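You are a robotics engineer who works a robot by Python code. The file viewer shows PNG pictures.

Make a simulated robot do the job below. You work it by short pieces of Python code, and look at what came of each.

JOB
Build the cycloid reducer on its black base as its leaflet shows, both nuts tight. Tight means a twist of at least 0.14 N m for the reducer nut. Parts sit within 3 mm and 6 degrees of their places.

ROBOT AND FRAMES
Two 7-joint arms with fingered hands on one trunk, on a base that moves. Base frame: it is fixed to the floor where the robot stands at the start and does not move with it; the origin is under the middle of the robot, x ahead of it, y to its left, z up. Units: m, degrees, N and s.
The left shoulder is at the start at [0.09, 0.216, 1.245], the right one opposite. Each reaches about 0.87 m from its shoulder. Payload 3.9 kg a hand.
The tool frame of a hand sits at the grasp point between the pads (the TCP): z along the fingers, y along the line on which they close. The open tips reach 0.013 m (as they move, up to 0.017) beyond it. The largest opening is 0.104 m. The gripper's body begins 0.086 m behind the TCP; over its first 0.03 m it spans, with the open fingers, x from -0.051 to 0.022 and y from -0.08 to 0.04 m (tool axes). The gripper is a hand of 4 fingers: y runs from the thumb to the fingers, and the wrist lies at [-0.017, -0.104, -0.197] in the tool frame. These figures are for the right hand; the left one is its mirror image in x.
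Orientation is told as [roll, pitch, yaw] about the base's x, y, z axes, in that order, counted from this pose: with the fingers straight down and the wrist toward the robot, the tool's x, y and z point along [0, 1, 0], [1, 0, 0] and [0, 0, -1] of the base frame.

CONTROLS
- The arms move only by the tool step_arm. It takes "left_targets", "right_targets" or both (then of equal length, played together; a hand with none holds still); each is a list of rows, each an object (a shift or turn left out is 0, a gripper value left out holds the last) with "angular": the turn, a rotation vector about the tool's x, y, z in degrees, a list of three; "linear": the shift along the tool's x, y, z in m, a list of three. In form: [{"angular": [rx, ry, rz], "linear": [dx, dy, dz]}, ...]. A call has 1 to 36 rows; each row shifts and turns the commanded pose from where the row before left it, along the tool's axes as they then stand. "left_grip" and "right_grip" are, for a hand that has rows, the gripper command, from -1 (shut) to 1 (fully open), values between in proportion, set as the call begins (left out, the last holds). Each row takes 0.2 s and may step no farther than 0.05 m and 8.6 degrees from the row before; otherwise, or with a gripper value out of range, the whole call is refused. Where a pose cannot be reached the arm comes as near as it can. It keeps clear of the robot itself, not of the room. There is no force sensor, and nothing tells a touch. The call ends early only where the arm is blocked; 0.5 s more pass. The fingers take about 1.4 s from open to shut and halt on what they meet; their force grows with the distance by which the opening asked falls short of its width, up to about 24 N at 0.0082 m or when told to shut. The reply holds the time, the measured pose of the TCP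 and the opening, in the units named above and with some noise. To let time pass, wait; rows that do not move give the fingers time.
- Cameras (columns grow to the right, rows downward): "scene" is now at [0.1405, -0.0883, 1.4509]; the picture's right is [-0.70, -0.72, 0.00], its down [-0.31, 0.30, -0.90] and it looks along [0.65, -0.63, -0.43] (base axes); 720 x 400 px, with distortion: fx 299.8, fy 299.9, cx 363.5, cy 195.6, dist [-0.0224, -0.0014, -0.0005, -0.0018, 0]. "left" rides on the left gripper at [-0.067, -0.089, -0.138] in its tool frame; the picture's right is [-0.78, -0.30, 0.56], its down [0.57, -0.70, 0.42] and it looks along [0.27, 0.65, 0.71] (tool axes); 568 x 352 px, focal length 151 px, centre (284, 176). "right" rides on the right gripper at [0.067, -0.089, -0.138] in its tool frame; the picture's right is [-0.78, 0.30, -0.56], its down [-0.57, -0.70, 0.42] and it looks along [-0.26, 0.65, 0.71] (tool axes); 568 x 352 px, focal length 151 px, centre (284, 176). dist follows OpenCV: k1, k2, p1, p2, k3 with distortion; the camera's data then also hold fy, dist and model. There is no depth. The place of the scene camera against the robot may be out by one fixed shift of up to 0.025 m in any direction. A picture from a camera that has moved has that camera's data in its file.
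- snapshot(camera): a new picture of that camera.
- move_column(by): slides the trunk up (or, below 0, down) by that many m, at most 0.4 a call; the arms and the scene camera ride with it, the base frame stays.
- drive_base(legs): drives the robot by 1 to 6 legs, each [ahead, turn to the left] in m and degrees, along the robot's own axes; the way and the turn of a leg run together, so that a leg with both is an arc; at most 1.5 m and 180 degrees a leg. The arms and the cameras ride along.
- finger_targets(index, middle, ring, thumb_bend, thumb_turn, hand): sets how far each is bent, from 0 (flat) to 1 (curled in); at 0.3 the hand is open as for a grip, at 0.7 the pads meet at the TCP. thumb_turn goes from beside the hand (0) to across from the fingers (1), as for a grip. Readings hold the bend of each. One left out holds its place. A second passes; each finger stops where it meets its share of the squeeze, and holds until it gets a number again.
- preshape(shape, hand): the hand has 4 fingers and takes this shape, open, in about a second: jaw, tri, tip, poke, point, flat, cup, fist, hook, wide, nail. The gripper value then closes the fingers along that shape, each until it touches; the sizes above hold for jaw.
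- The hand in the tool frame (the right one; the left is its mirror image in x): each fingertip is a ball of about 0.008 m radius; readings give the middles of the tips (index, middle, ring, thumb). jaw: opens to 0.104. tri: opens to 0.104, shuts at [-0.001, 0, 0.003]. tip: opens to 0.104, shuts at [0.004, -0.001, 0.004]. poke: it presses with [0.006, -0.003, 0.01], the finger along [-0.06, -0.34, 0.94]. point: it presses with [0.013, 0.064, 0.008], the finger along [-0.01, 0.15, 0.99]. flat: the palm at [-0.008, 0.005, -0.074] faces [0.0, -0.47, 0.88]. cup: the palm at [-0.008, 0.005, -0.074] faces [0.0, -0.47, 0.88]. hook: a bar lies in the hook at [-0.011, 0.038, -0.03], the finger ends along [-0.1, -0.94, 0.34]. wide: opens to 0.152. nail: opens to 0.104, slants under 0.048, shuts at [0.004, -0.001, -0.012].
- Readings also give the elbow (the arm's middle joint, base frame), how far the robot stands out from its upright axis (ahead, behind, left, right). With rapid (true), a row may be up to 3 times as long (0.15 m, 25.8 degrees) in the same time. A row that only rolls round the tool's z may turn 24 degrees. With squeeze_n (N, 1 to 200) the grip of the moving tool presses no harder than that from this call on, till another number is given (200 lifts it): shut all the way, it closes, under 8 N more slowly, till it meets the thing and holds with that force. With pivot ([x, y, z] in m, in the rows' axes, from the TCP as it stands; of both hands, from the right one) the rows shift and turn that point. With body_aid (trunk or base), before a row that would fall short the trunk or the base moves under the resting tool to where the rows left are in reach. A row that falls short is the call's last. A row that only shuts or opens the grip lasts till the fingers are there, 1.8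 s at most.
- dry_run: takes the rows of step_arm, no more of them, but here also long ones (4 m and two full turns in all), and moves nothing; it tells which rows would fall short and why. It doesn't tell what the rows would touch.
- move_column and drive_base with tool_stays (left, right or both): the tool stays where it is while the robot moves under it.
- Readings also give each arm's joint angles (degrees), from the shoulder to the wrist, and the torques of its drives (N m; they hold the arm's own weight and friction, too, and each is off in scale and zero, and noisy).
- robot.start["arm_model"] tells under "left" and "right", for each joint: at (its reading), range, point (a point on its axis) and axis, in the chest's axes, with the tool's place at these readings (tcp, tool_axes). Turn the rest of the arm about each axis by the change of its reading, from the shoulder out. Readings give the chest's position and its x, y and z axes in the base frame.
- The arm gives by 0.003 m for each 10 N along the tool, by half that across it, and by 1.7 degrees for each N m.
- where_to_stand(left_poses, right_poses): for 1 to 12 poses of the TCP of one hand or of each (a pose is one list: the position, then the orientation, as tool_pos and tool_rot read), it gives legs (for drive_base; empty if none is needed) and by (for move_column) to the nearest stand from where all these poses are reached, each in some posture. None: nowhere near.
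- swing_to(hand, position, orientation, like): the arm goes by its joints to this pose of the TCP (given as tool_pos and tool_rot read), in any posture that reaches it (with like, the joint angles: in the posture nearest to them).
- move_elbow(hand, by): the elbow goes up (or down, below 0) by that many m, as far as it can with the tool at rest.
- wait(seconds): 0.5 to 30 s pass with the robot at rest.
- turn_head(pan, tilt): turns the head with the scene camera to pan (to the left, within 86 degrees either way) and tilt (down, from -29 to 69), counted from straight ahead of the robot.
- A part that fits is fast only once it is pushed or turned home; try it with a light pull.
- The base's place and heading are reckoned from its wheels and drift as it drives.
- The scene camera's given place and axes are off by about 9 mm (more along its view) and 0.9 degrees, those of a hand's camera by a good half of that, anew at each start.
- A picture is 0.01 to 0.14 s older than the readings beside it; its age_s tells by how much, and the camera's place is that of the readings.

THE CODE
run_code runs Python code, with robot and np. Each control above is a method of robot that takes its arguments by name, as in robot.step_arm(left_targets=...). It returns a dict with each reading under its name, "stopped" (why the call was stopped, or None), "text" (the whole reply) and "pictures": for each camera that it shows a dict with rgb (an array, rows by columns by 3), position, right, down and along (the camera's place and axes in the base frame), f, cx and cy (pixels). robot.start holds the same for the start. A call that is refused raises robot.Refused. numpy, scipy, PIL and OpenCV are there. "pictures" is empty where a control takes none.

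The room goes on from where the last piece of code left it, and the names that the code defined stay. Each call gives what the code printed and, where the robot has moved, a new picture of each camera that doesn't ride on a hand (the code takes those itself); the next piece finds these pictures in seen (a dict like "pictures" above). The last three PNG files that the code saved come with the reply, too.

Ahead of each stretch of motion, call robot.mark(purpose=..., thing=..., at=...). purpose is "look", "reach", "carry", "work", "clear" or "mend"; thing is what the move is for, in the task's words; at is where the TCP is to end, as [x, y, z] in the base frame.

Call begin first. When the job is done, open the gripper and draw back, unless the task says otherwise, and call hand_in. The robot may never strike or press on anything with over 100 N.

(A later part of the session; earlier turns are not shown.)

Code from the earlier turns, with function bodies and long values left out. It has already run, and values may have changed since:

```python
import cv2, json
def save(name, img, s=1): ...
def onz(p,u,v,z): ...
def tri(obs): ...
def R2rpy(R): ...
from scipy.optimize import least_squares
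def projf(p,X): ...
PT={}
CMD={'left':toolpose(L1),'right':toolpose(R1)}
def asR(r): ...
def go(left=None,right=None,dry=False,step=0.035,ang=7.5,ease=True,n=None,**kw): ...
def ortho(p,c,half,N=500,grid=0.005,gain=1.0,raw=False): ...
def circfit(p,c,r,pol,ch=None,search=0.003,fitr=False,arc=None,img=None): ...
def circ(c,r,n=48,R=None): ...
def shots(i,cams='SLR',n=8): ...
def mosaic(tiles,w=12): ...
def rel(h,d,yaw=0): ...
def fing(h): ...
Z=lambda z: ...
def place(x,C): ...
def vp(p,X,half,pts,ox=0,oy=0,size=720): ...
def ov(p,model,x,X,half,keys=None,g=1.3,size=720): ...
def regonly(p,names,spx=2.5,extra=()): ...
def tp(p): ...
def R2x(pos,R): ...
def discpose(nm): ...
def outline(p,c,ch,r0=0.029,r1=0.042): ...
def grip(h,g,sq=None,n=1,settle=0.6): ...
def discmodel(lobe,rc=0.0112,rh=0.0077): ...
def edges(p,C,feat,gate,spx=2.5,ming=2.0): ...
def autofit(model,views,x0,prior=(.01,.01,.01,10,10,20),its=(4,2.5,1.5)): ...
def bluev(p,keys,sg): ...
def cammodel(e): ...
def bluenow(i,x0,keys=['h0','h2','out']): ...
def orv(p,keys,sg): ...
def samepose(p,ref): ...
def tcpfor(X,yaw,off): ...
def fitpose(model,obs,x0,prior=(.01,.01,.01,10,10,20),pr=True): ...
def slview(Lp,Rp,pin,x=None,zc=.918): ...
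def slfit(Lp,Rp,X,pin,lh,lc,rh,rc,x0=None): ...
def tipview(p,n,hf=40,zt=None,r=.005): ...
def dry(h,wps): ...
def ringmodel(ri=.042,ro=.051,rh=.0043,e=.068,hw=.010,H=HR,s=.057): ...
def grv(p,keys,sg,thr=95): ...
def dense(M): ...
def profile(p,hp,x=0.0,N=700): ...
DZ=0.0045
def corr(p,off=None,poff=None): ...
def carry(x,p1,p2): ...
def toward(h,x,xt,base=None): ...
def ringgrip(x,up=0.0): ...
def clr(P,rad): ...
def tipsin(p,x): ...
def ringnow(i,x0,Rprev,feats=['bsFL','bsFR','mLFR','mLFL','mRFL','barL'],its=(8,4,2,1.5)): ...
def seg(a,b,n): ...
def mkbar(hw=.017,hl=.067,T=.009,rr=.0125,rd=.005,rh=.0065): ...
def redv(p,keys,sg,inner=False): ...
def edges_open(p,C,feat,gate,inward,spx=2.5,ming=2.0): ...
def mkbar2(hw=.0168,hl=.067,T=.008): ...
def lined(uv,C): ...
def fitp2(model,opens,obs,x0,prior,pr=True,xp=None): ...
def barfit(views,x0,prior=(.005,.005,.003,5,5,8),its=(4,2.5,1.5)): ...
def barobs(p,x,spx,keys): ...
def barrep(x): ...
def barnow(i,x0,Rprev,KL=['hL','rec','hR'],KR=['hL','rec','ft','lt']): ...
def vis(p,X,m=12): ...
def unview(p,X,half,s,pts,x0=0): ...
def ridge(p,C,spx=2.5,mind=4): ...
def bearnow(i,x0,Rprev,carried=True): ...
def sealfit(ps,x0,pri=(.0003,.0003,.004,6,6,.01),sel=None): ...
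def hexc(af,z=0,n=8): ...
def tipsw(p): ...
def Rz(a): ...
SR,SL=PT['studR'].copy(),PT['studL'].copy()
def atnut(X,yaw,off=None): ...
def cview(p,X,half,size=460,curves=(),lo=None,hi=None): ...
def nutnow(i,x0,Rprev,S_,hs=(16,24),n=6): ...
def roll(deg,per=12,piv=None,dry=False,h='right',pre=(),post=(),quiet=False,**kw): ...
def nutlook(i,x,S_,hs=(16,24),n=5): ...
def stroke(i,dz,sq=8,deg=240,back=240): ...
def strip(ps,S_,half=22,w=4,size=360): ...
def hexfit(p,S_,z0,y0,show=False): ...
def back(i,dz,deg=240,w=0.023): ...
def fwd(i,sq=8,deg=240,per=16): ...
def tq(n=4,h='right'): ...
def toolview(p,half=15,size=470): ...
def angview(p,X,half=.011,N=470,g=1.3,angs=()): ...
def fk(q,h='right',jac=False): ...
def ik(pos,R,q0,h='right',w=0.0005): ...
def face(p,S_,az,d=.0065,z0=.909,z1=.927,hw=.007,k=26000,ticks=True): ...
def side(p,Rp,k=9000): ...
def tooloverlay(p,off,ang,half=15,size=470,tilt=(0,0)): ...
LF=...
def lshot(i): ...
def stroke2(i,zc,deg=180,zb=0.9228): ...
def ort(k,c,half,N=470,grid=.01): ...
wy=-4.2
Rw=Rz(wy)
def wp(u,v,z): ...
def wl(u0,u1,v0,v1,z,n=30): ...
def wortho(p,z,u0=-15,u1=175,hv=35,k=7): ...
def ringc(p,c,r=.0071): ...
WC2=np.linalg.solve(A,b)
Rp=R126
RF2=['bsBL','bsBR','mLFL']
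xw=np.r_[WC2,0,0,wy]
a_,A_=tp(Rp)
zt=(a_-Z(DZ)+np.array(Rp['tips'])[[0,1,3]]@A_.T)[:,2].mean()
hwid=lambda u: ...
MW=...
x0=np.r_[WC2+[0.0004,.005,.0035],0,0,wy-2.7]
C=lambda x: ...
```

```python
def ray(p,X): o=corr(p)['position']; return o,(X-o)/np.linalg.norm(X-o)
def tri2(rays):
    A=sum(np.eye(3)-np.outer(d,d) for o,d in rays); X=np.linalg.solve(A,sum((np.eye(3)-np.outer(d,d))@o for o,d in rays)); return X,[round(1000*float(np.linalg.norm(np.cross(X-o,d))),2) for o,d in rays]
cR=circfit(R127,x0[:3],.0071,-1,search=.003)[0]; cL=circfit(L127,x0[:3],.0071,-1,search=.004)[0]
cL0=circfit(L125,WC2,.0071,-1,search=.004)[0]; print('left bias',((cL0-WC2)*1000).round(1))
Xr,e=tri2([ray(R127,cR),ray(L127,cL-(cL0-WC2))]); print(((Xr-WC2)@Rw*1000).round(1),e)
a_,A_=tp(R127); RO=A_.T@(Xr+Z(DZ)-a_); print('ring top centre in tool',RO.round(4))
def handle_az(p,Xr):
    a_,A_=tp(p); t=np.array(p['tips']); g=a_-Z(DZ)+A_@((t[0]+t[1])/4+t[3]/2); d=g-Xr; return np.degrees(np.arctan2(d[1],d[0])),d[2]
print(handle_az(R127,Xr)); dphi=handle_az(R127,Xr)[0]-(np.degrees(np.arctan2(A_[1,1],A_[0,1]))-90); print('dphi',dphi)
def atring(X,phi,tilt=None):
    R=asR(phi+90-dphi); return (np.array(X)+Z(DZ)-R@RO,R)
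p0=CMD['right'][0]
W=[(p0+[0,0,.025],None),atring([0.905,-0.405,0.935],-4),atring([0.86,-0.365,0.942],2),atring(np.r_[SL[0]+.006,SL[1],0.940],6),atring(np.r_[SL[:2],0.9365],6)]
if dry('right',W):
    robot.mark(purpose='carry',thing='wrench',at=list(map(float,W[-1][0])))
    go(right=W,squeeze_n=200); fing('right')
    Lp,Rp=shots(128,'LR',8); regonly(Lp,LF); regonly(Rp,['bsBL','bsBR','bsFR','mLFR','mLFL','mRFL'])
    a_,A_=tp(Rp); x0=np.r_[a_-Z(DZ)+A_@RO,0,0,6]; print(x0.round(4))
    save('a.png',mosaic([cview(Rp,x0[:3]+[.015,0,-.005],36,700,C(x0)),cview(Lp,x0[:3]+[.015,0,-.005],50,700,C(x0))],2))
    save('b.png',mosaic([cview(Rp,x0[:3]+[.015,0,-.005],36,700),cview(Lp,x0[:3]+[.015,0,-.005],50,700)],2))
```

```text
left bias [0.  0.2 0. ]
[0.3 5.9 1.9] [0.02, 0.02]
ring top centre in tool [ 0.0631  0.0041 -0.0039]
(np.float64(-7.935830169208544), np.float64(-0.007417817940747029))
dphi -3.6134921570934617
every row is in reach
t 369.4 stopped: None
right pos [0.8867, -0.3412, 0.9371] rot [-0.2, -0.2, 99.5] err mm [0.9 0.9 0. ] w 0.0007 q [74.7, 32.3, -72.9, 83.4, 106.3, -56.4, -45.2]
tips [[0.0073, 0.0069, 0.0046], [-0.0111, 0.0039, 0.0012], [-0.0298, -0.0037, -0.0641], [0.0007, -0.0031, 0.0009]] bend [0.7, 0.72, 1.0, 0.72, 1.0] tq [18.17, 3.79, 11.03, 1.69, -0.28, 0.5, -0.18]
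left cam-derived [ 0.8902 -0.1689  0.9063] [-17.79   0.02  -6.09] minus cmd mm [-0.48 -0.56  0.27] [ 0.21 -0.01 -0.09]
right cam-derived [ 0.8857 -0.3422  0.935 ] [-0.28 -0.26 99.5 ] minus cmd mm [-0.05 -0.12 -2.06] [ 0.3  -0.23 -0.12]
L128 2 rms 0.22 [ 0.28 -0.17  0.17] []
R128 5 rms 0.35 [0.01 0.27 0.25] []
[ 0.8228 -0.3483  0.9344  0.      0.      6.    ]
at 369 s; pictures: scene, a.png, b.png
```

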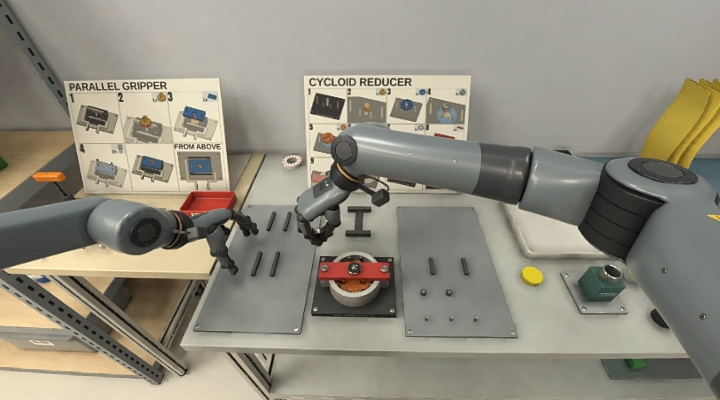

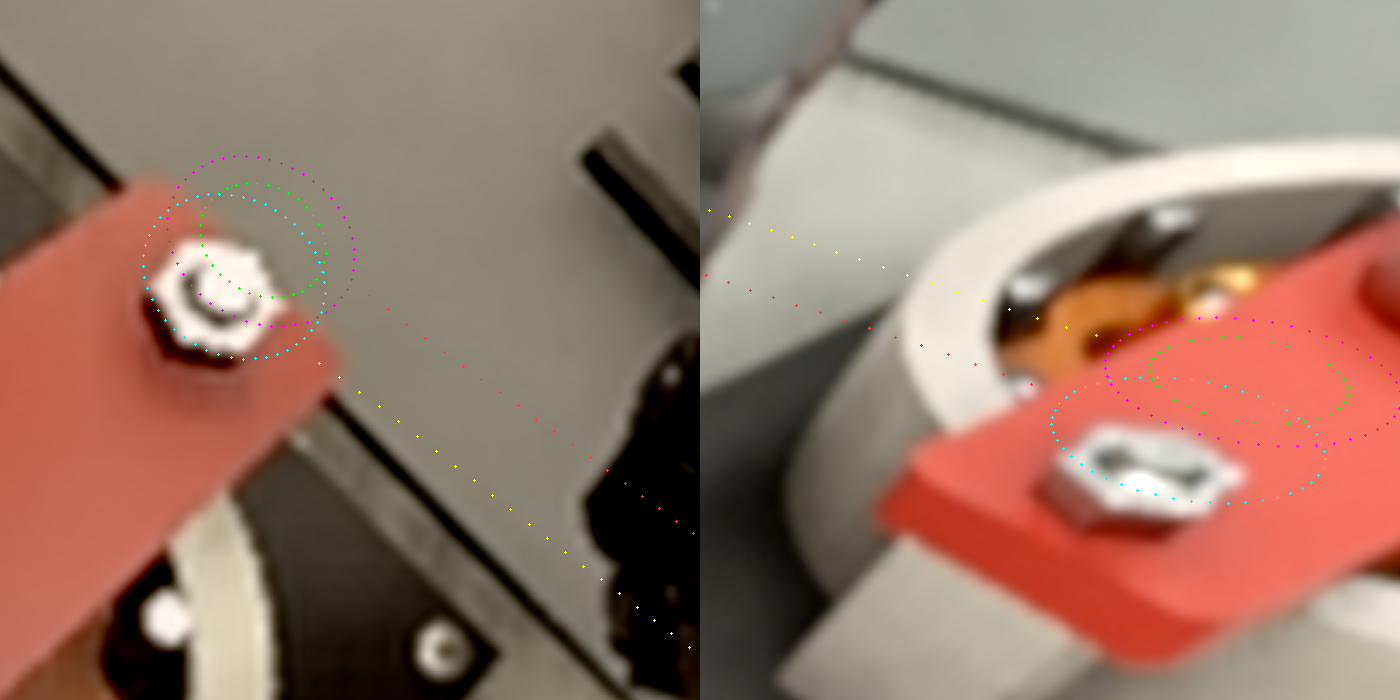

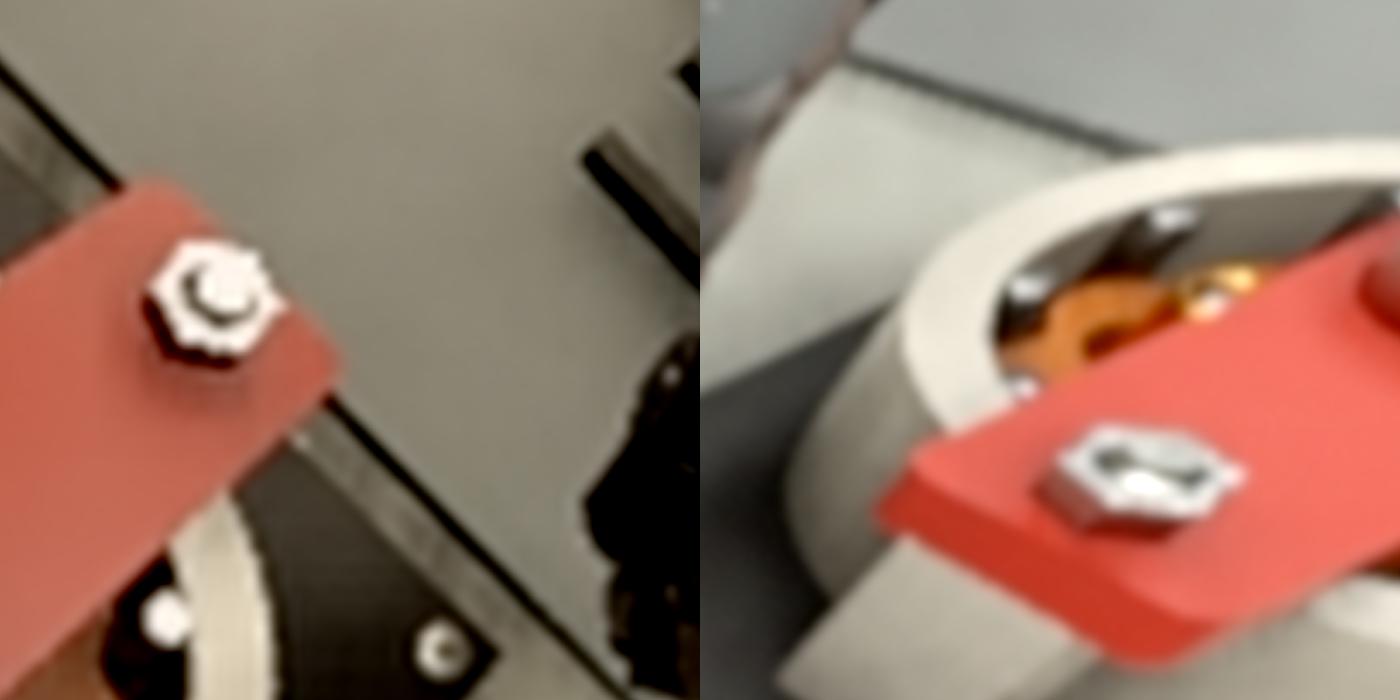

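```python
Sp,=shots(128,'S')
save('a.png',np.clip(R128['f32'],0,255).astype(np.uint8),2.4)
save('b.png',np.clip(L128['f32'],0,255).astype(np.uint8),2.4)
save('c.png',np.clip(Sp['f32'],0,255).astype(np.uint8)[140:350,190:540],4)
```

```text
at 369 s; pictures: a.png, b.png, c.png
```

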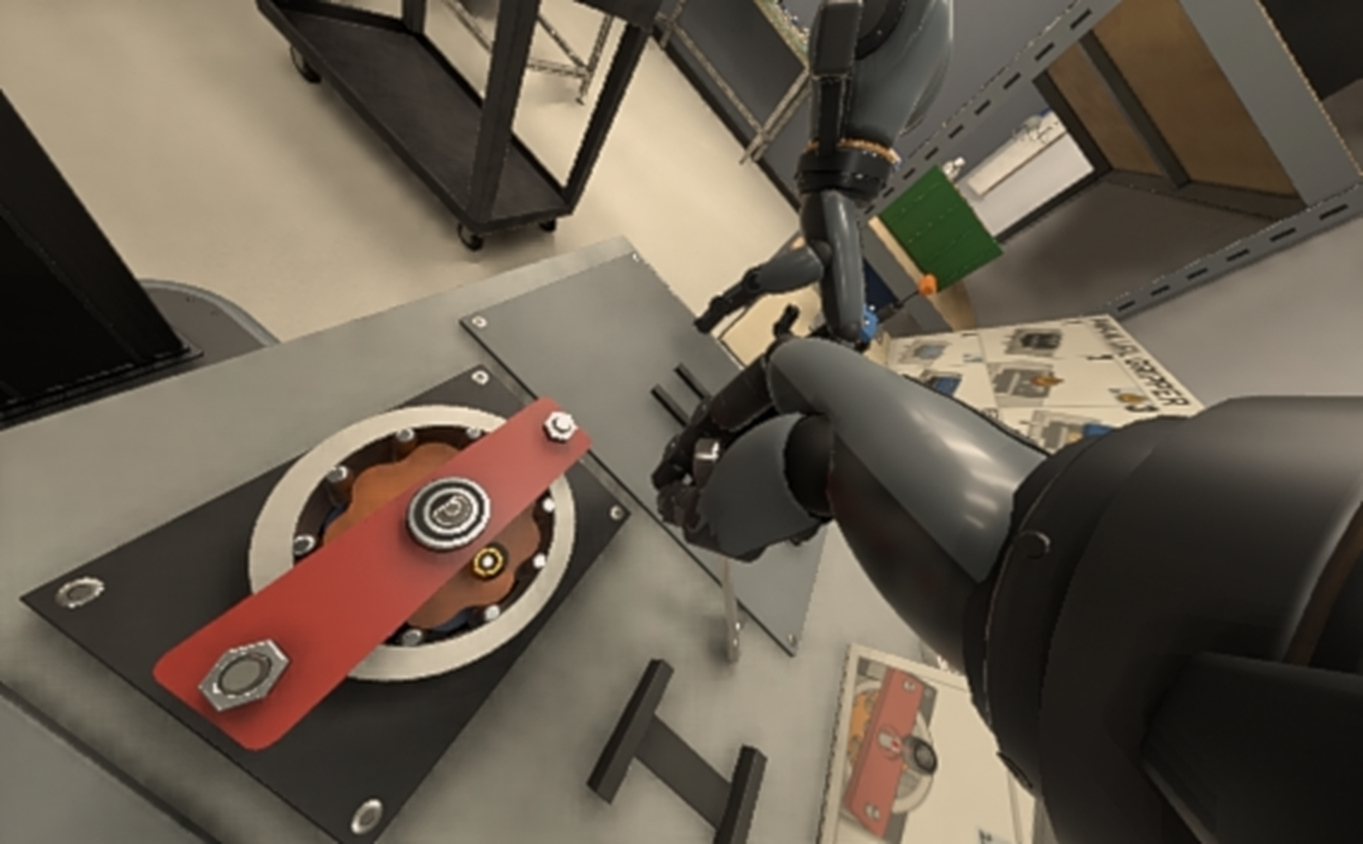

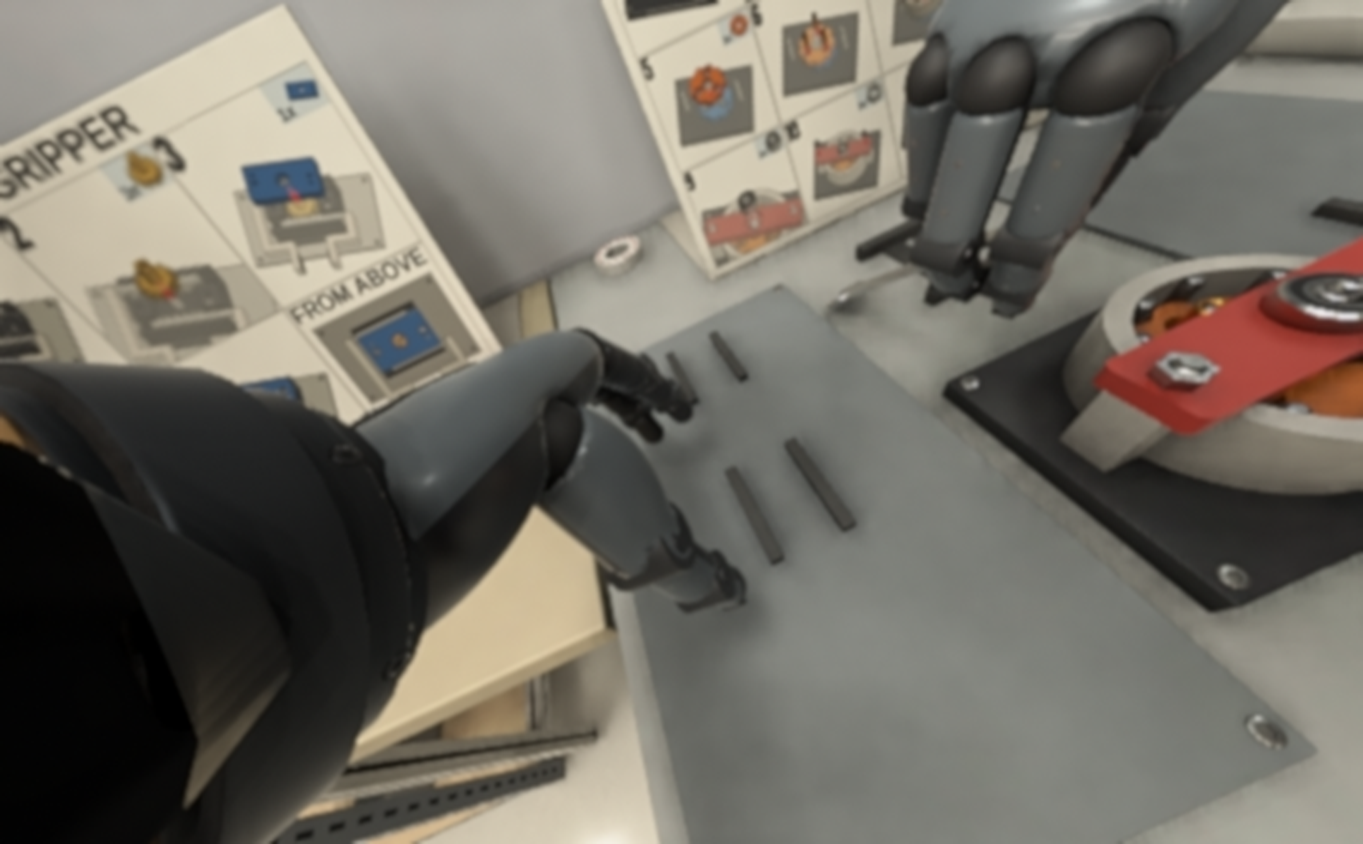

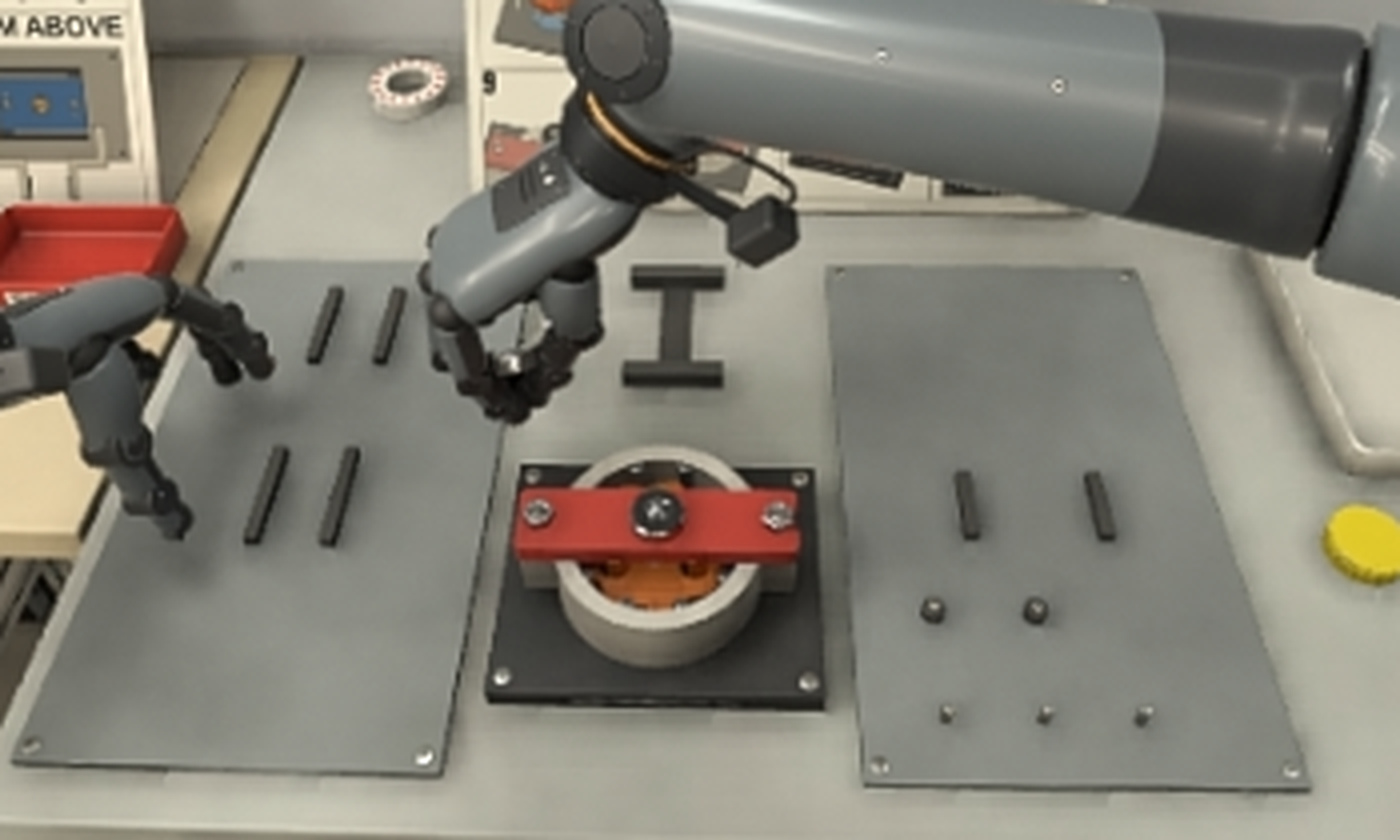

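```python
im=lambda p,g=1.5:(255*(np.clip(p['f32'],0,255)/255)**(1/g)).astype(np.uint8)
save('a.png',im(R128,1.7)[165:290,255:345],8)
save('b.png',im(L128,1.5)[80:150,335:455],11)
save('c.png',im(S128,1.6)[195:255,285:355],16)
```

```text
at 369 s; pictures: a.png, b.png, c.png
```

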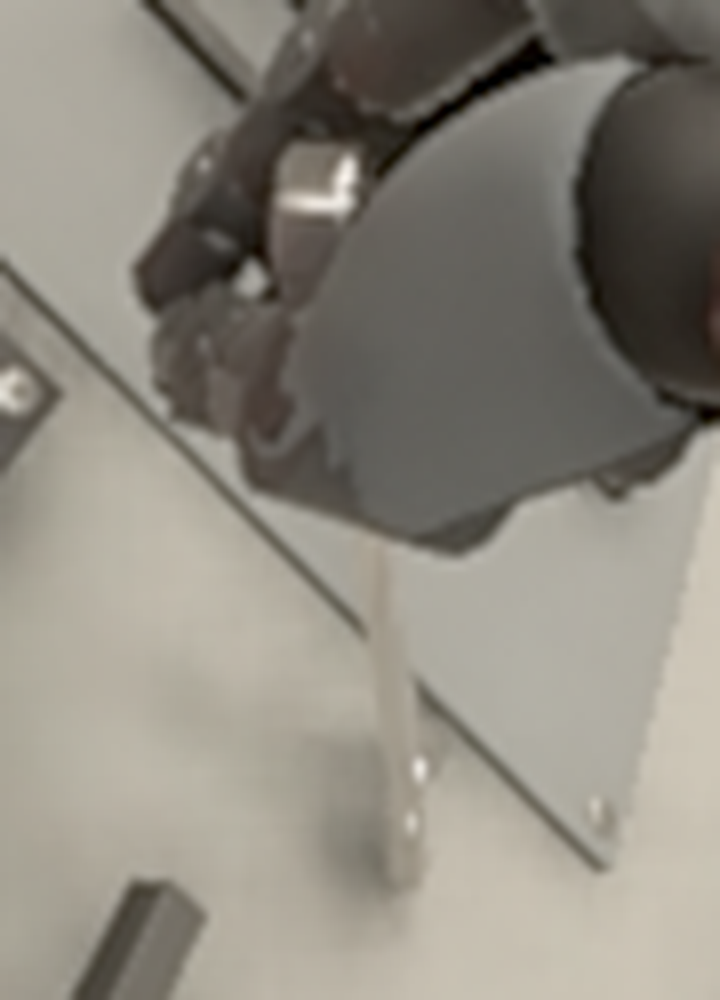

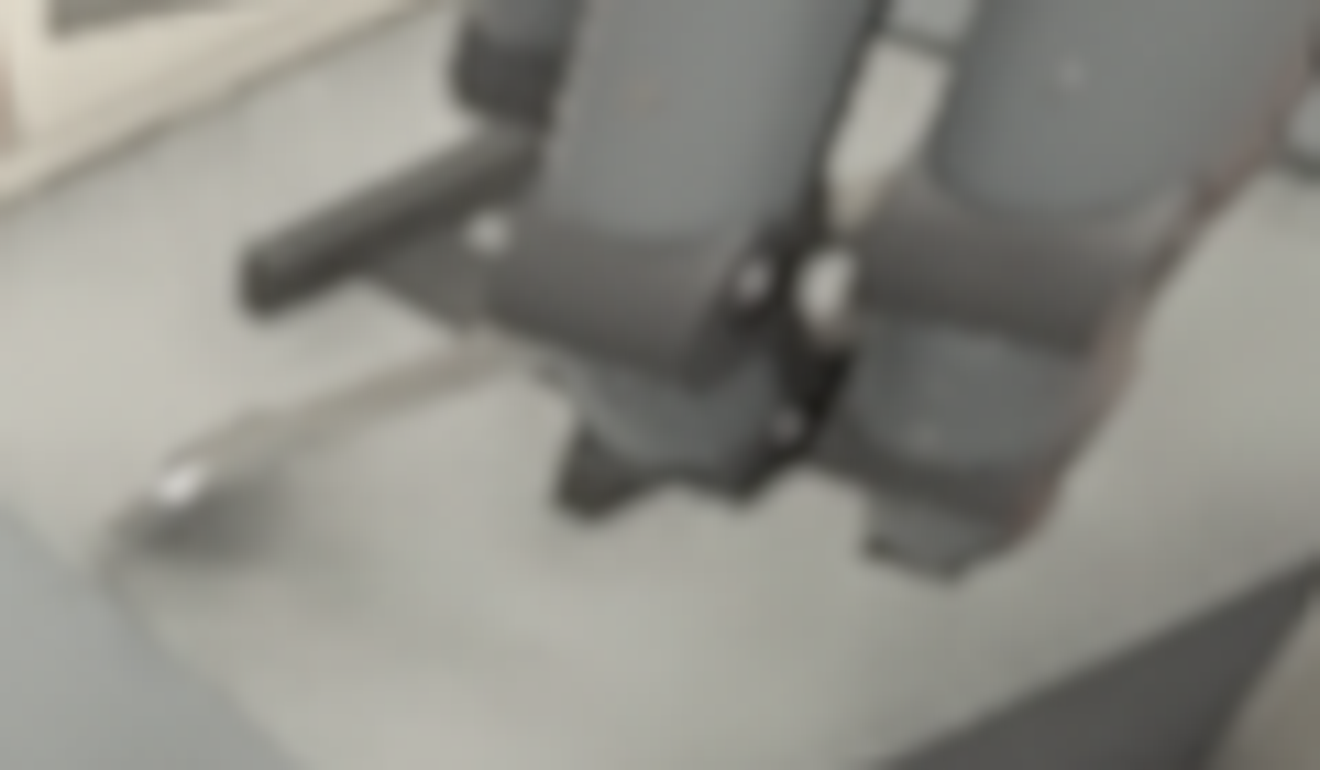

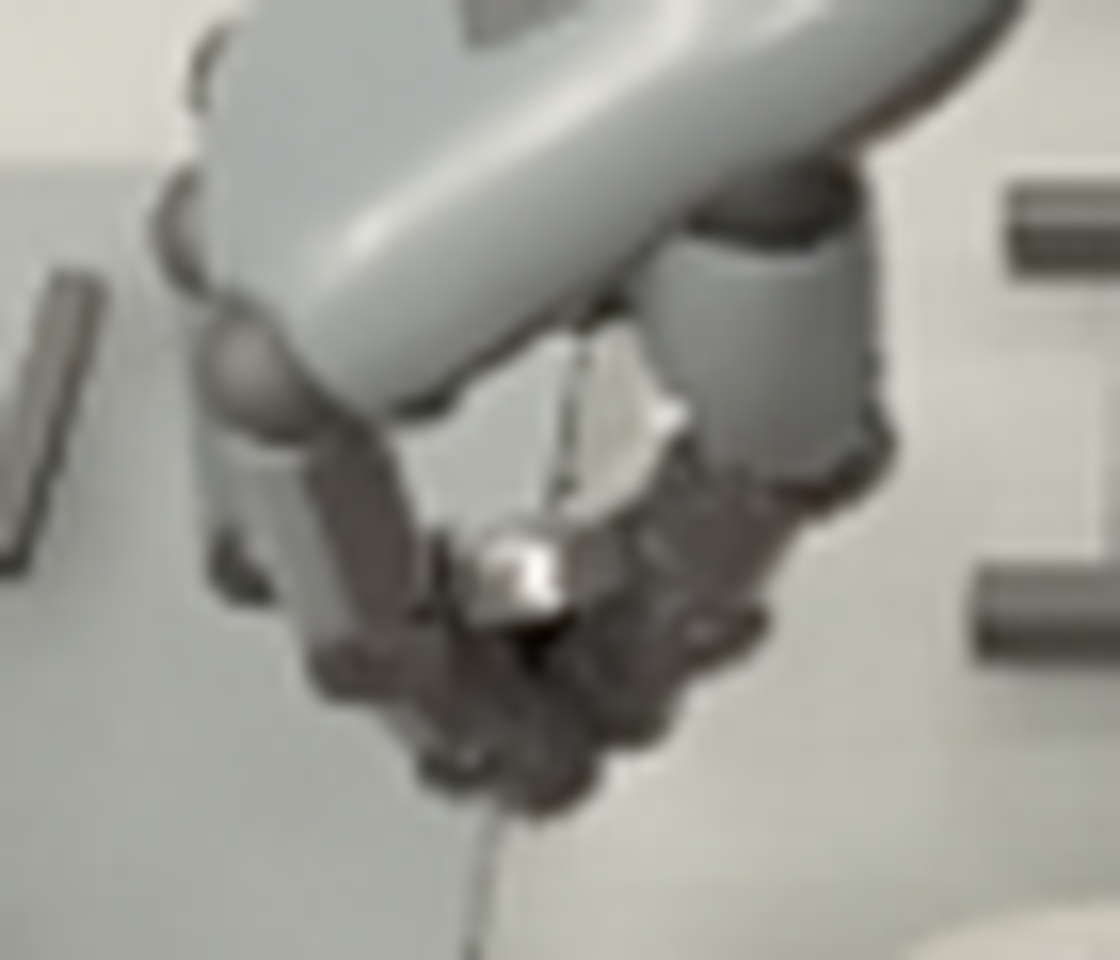

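```python
rayX=ray
def ray(p,u,v):
    q=corr(p); o=q['position']; d=lambda e:q['along']+e[0]*q['right']+e[1]*q['down']
    s=least_squares(lambda e:projf(q,o+.2*d(e))[0]-[u,v],[(u-q['cx'])/q['f'],(v-q['cy'])/q['f']]); w=d(s.x); return o,w/np.linalg.norm(w)
Xa=tri([(R128,255+318/8-.5,165+200/8-.5),(S128,285+520/16-.5,195+580/16-.5)]); print('ring',Xa)
Xb=tri([(R128,255+403/8-.5,165+875/8-.5),(L128,335+135/11-.5,80+515/11-.5)]); print('tip',Xb)
print('tip on table',onz(R128,255+403/8-.5,165+880/8-.5,.855),onz(L128,335+135/11-.5,80+520/11-.5,.855))
d=Xb[0]-Xa[0]; print(np.linalg.norm(d),np.degrees(np.arctan2(d[1],d[0])),np.degrees(np.arcsin(d[2]/np.linalg.norm(d))))
a_,A_=tp(R128); print('ring in tool',A_.T@(Xa[0]+Z(DZ)-a_))
L_=np.linspace(Xa[0],Xb[0],40)
save('a.png',np.hstack([cview(R128,L_[20],60,700,[L_]),cview(L128,L_[20],45,700,[L_])]))
save('b.png',np.hstack([cview(R128,L_[35],22,700),cview(L128,L_[35],16,700)]))
```

```text
ring (array([ 0.87809072, -0.33711096,  0.9621084 ]), [0.0002, 0.0002])
tip (array([ 1.01417243, -0.35032316,  0.84351492]), [0.0007, 0.0007])
tip on table [ 1.00476508 -0.35591764  0.855     ] [ 1.00234368 -0.34050004  0.855     ]
0.18098952248693972 -5.545476632119457 -40.938649206258184
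ring in tool [ 0.00658342  0.00616151 -0.03130845]
at 369 s; pictures: a.png, b.png
```

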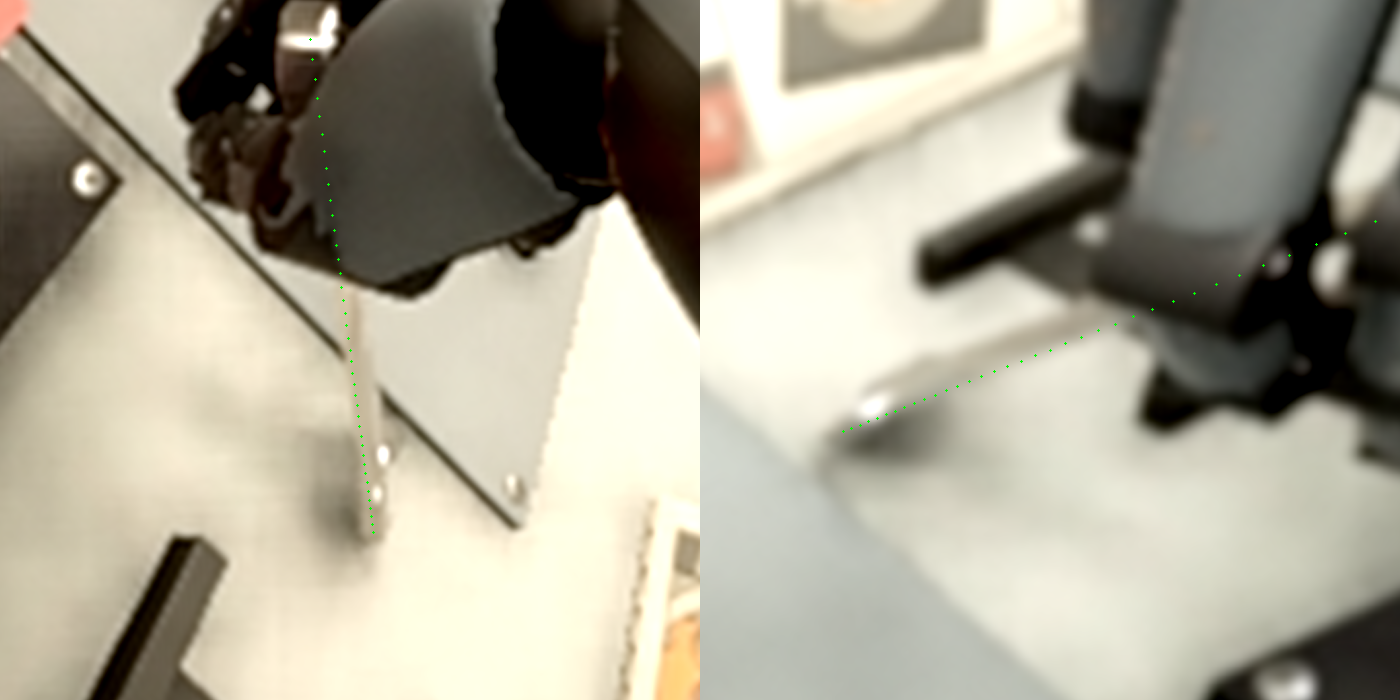

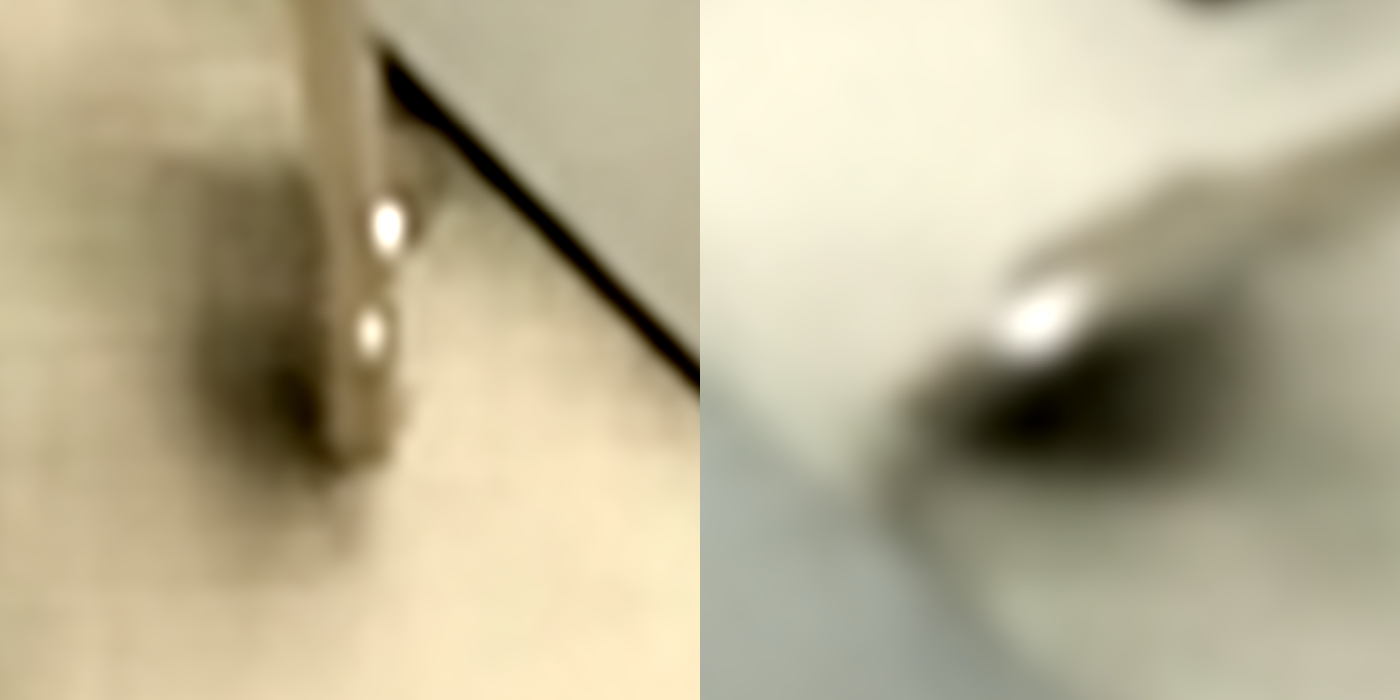

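```python
print({k:PT[k].round(3).tolist() for k in PT if k[:2] in ('bs','mL','mR')})
def gridmap(p,c,half,N=900):
    im=ortho(p,c,half,N,0,1.4)
    for x in np.arange(0.70,1.2,.02):
        for y in np.arange(-0.60,-0.1,.02):
            u,v=int(N/2-(y-c[1])/half*N/2),int(N/2-(x-c[0])/half*N/2); big=abs(x*10-round(x*10))<.01 and abs(y*10-round(y*10))<.01
            cv2.circle(im,(u,v),3 if big else 1,(0,255,0),-1)
            if big: cv2.putText(im,'%.1f,%.1f'%(x,y),(u+4,v-4),0,.4,(255,255,0),1)
    return im
save('a.png',gridmap(S82,np.array([0.97,-0.34,0.856]),.17))
save('b.png',gridmap(L128,np.array([0.97,-0.34,0.856]),.17))
```

```text
{'bsBL': [0.88, -0.337, 0.868], 'bsBR': [0.87, -0.481, 0.868], 'bsFL': [0.767, -0.329, 0.869], 'bsFR': [0.756, -0.473, 0.869], 'mLBL': [1.061, -0.135, 0.861], 'mLBR': [1.047, -0.319, 0.861], 'mLFL': [0.748, -0.113, 0.861], 'mLFR': [0.734, -0.296, 0.861], 'mRBL': [1.032, -0.524, 0.861], 'mRBR': [1.018, -0.708, 0.861], 'mRFL': [0.719, -0.501, 0.861], 'mRFR': [0.706, -0.685, 0.861]}
at 369 s; pictures: a.png, b.png
```

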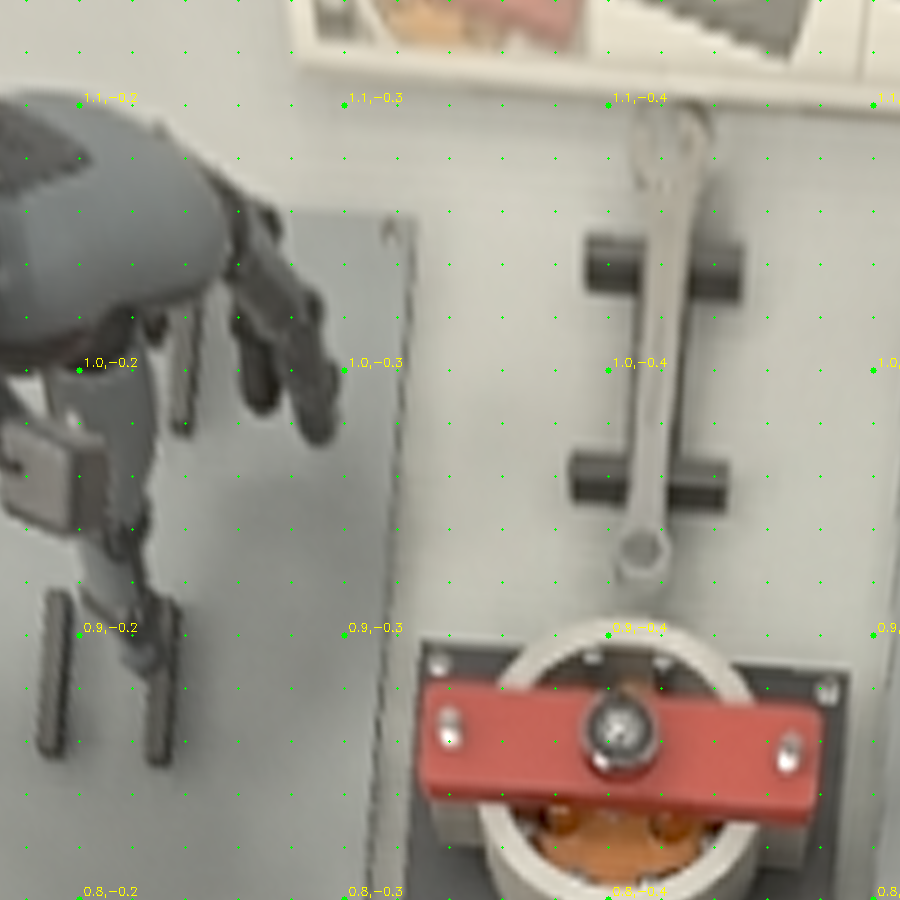

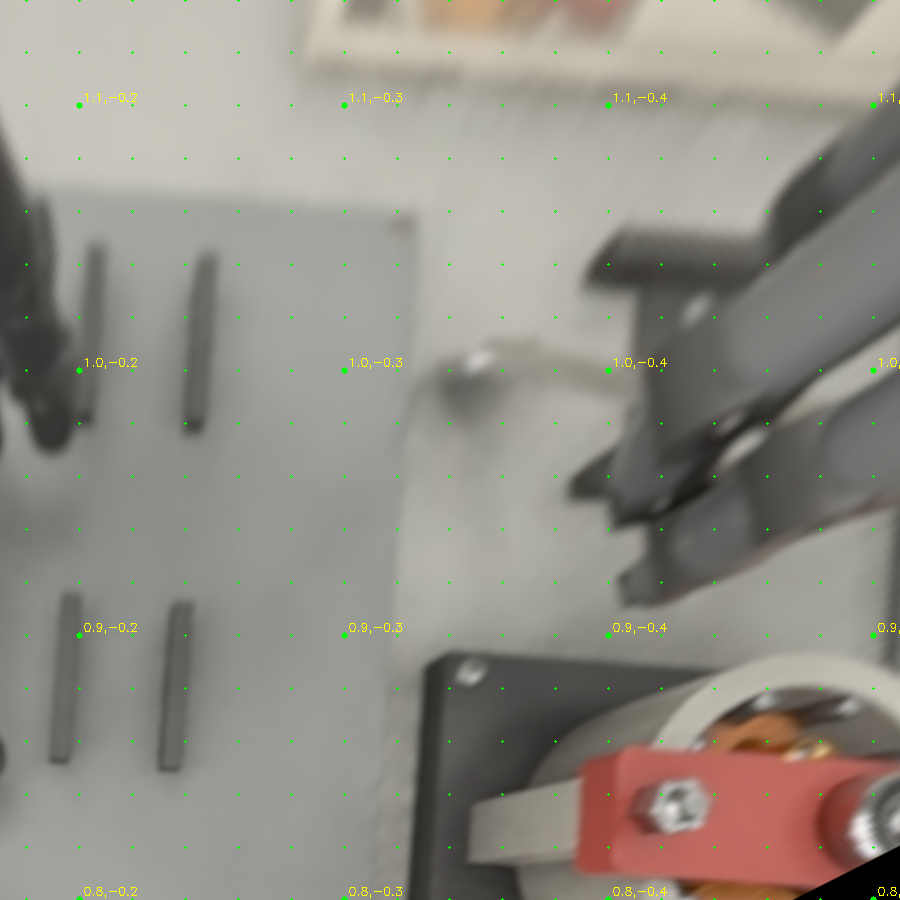

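```python
p0=CMD['right'][0]; print(p0)
robot.mark(purpose='mend',thing='wrench',at=[0.925,-0.357,0.877])
go(right=[(p0+[.018,-.008,-.02],94)],n=6); fing('right')
def wlook(i):
    Sp,Lp,Rp=shots(i,'SLR',6); regonly(Lp,LF); regonly(Rp,['bsBL','bsBR','bsFR','mLFL','mRFL'])
    save('a.png',im(Rp,1.5)[130:310,200:400],5); save('b.png',np.hstack([gridmap(Lp,np.array([0.99,-0.36,0.856]),.13,700),gridmap(Rp,np.array([0.99,-0.36,0.856]),.13,700)]))
    save('c.png',im(Sp,1.4)[175:275,280:400],9)
wlook(129)
```

```text
[ 0.88577193 -0.34212065  0.9370858 ]
t 370.9 stopped: None
right pos [0.9031, -0.3487, 0.9175] rot [0.1, -0.1, 94.1] err mm [-0.7  1.4  0.4] w 0.0006 q [74.5, 31.9, -75.2, 80.6, 105.7, -52.8, -42.9]
tips [[0.0073, 0.0069, 0.0046], [-0.0111, 0.0039, 0.0012], [-0.0298, -0.0037, -0.0641], [0.0007, -0.0031, 0.0009]] bend [0.7, 0.72, 1.0, 0.72, 1.0] tq [18.58, 3.14, 10.81, 1.15, -0.49, 0.55, -0.07]
left cam-derived [ 0.8904 -0.1687  0.9063] [-1.778e+01  1.000e-02 -6.090e+00] minus cmd mm [-0.37 -0.34  0.28] [ 0.22 -0.01 -0.09]
right cam-derived [ 0.9037 -0.3503  0.9158] [ 0.13 -0.16 94.  ] minus cmd mm [-0.06 -0.15 -1.28] [0.16 0.14 0.  ]
L129 2 rms 0.13 [ 0.26 -0.1   0.1 ] []
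R129 3 rms 0.25 [-0.57  0.73 -0.2 ] []
at 371 s; pictures: scene, a.png, b.png, c.png
```

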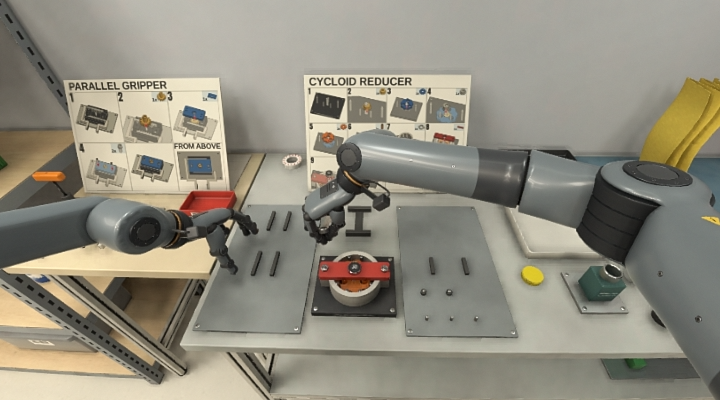

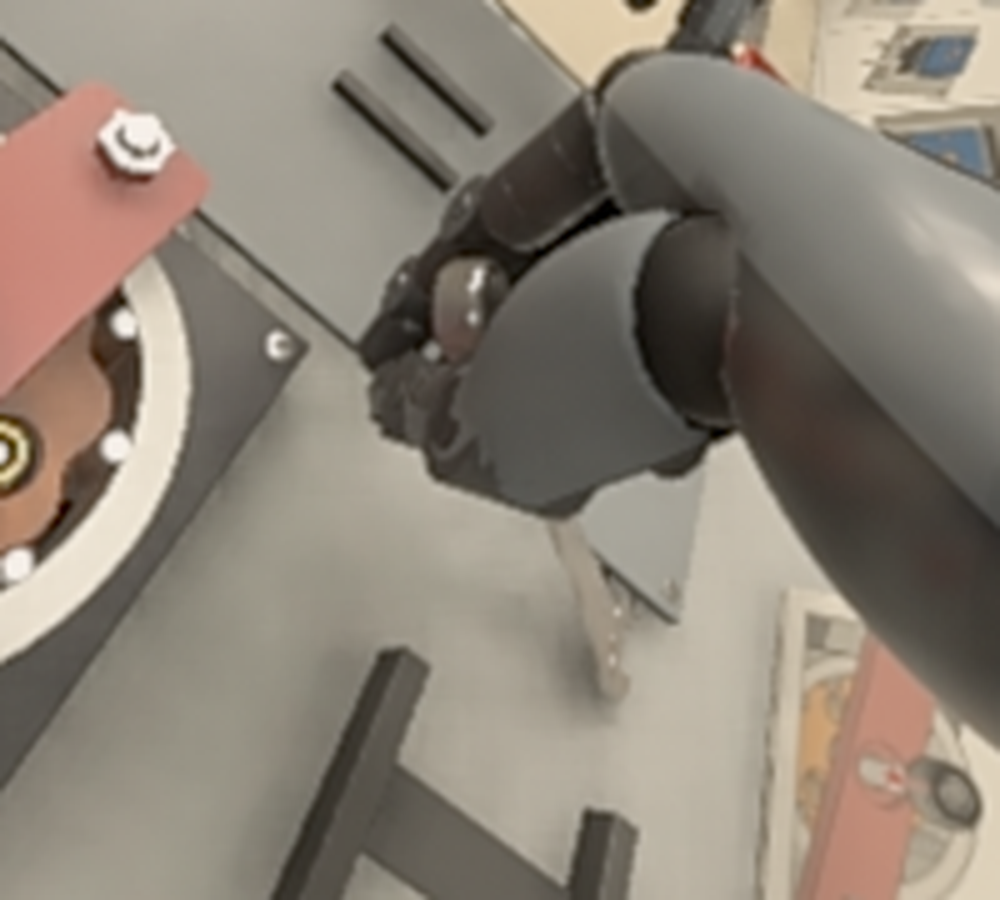

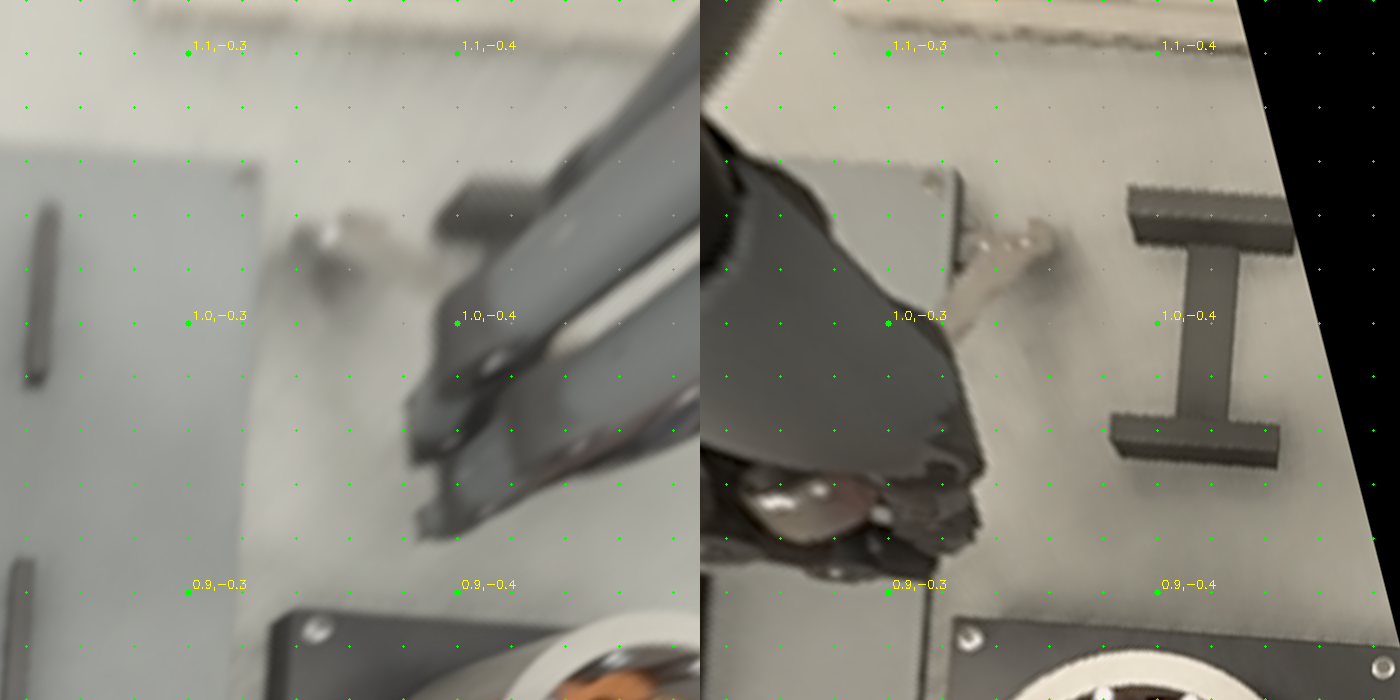

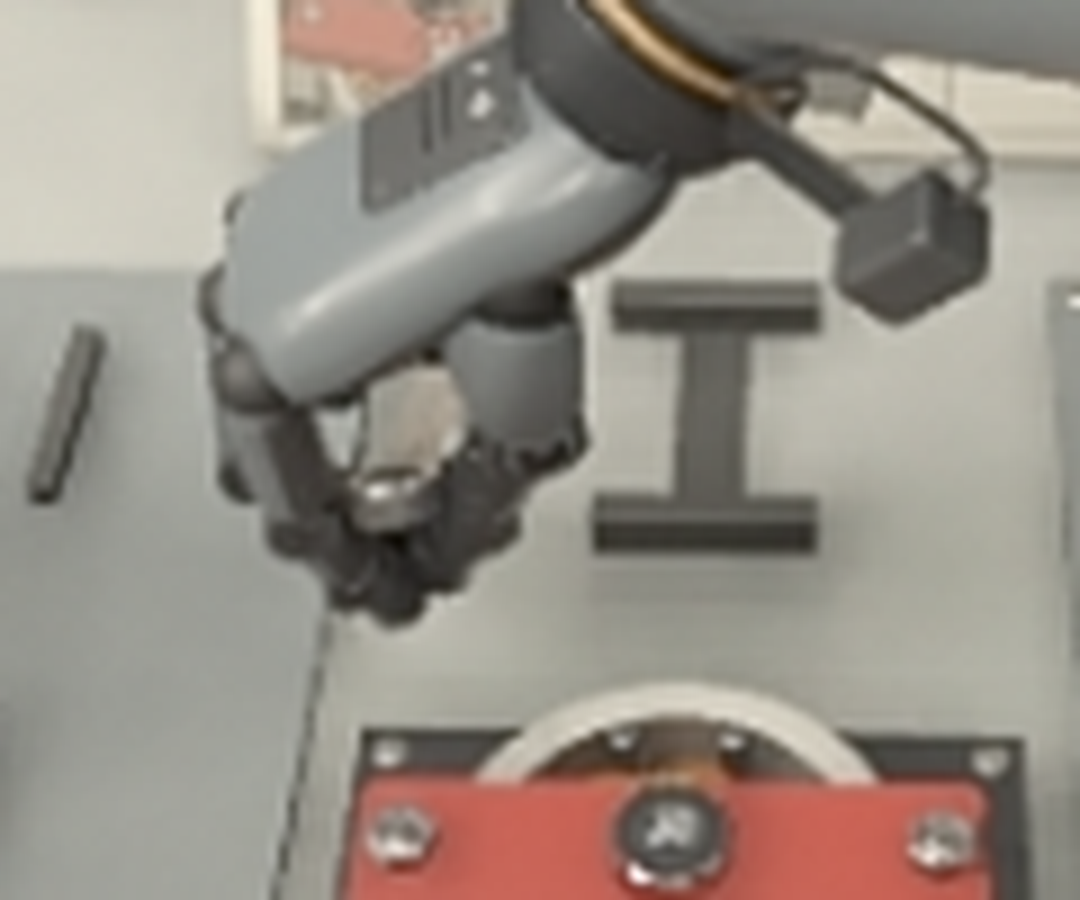

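```python
Xa,e=tri([(R129,200+468/5-.5,130+300/5-.5),(S129,280+390/9-.5,175+492/9-.5)]); a_,A_=tp(R129); RT=A_.T@(Xa+Z(DZ)-a_); print(Xa,e,RT)
TIP=np.array([1.036,-0.349,0.856]); d=TIP-Xa; print(np.linalg.norm(d),np.linalg.norm(d[:2]),np.degrees(np.arctan2(d[1],d[0])))
def arc(c,p,R,da,n=6):
    return [(np.r_[c[:2],0]+Rz(a)@(p-np.r_[c[:2],0]),Rz(a)@R) for a in np.linspace(0,da,n+1)[1:]]
p,R=CMD['right']; W1=arc(TIP,p,R,-43); dv=np.array([np.cos(np.radians(-45)),np.sin(np.radians(-45)),0])
W2=[(W1[-1][0]+dv*.06+[0,0,-.008],W1[-1][1])]
W3=arc(TIP+dv*.066,*W2[0],50)
print([ (w[0].round(3),R2rpy(w[1]).round(0)) for w in (W1[-1],W2[0],W3[-1])])
dry('right',W1+W2+W3)
```

```text
[ 0.8948854  -0.34584768  0.94438256] [0.001, 0.001] [ 0.00806064  0.00432619 -0.03322843]
0.1665375161113999 0.14114980237058794 -1.2797033493181216
[(array([ 0.939, -0.26 ,  0.917]), array([ 0.,  0., 51.])), (array([ 0.981, -0.302,  0.909]), array([ 0.,  0., 51.])), (array([ 0.946, -0.413,  0.909]), array([  0.,   0., 101.]))]
every row is in reach
at 371 s; pictures: scene
```

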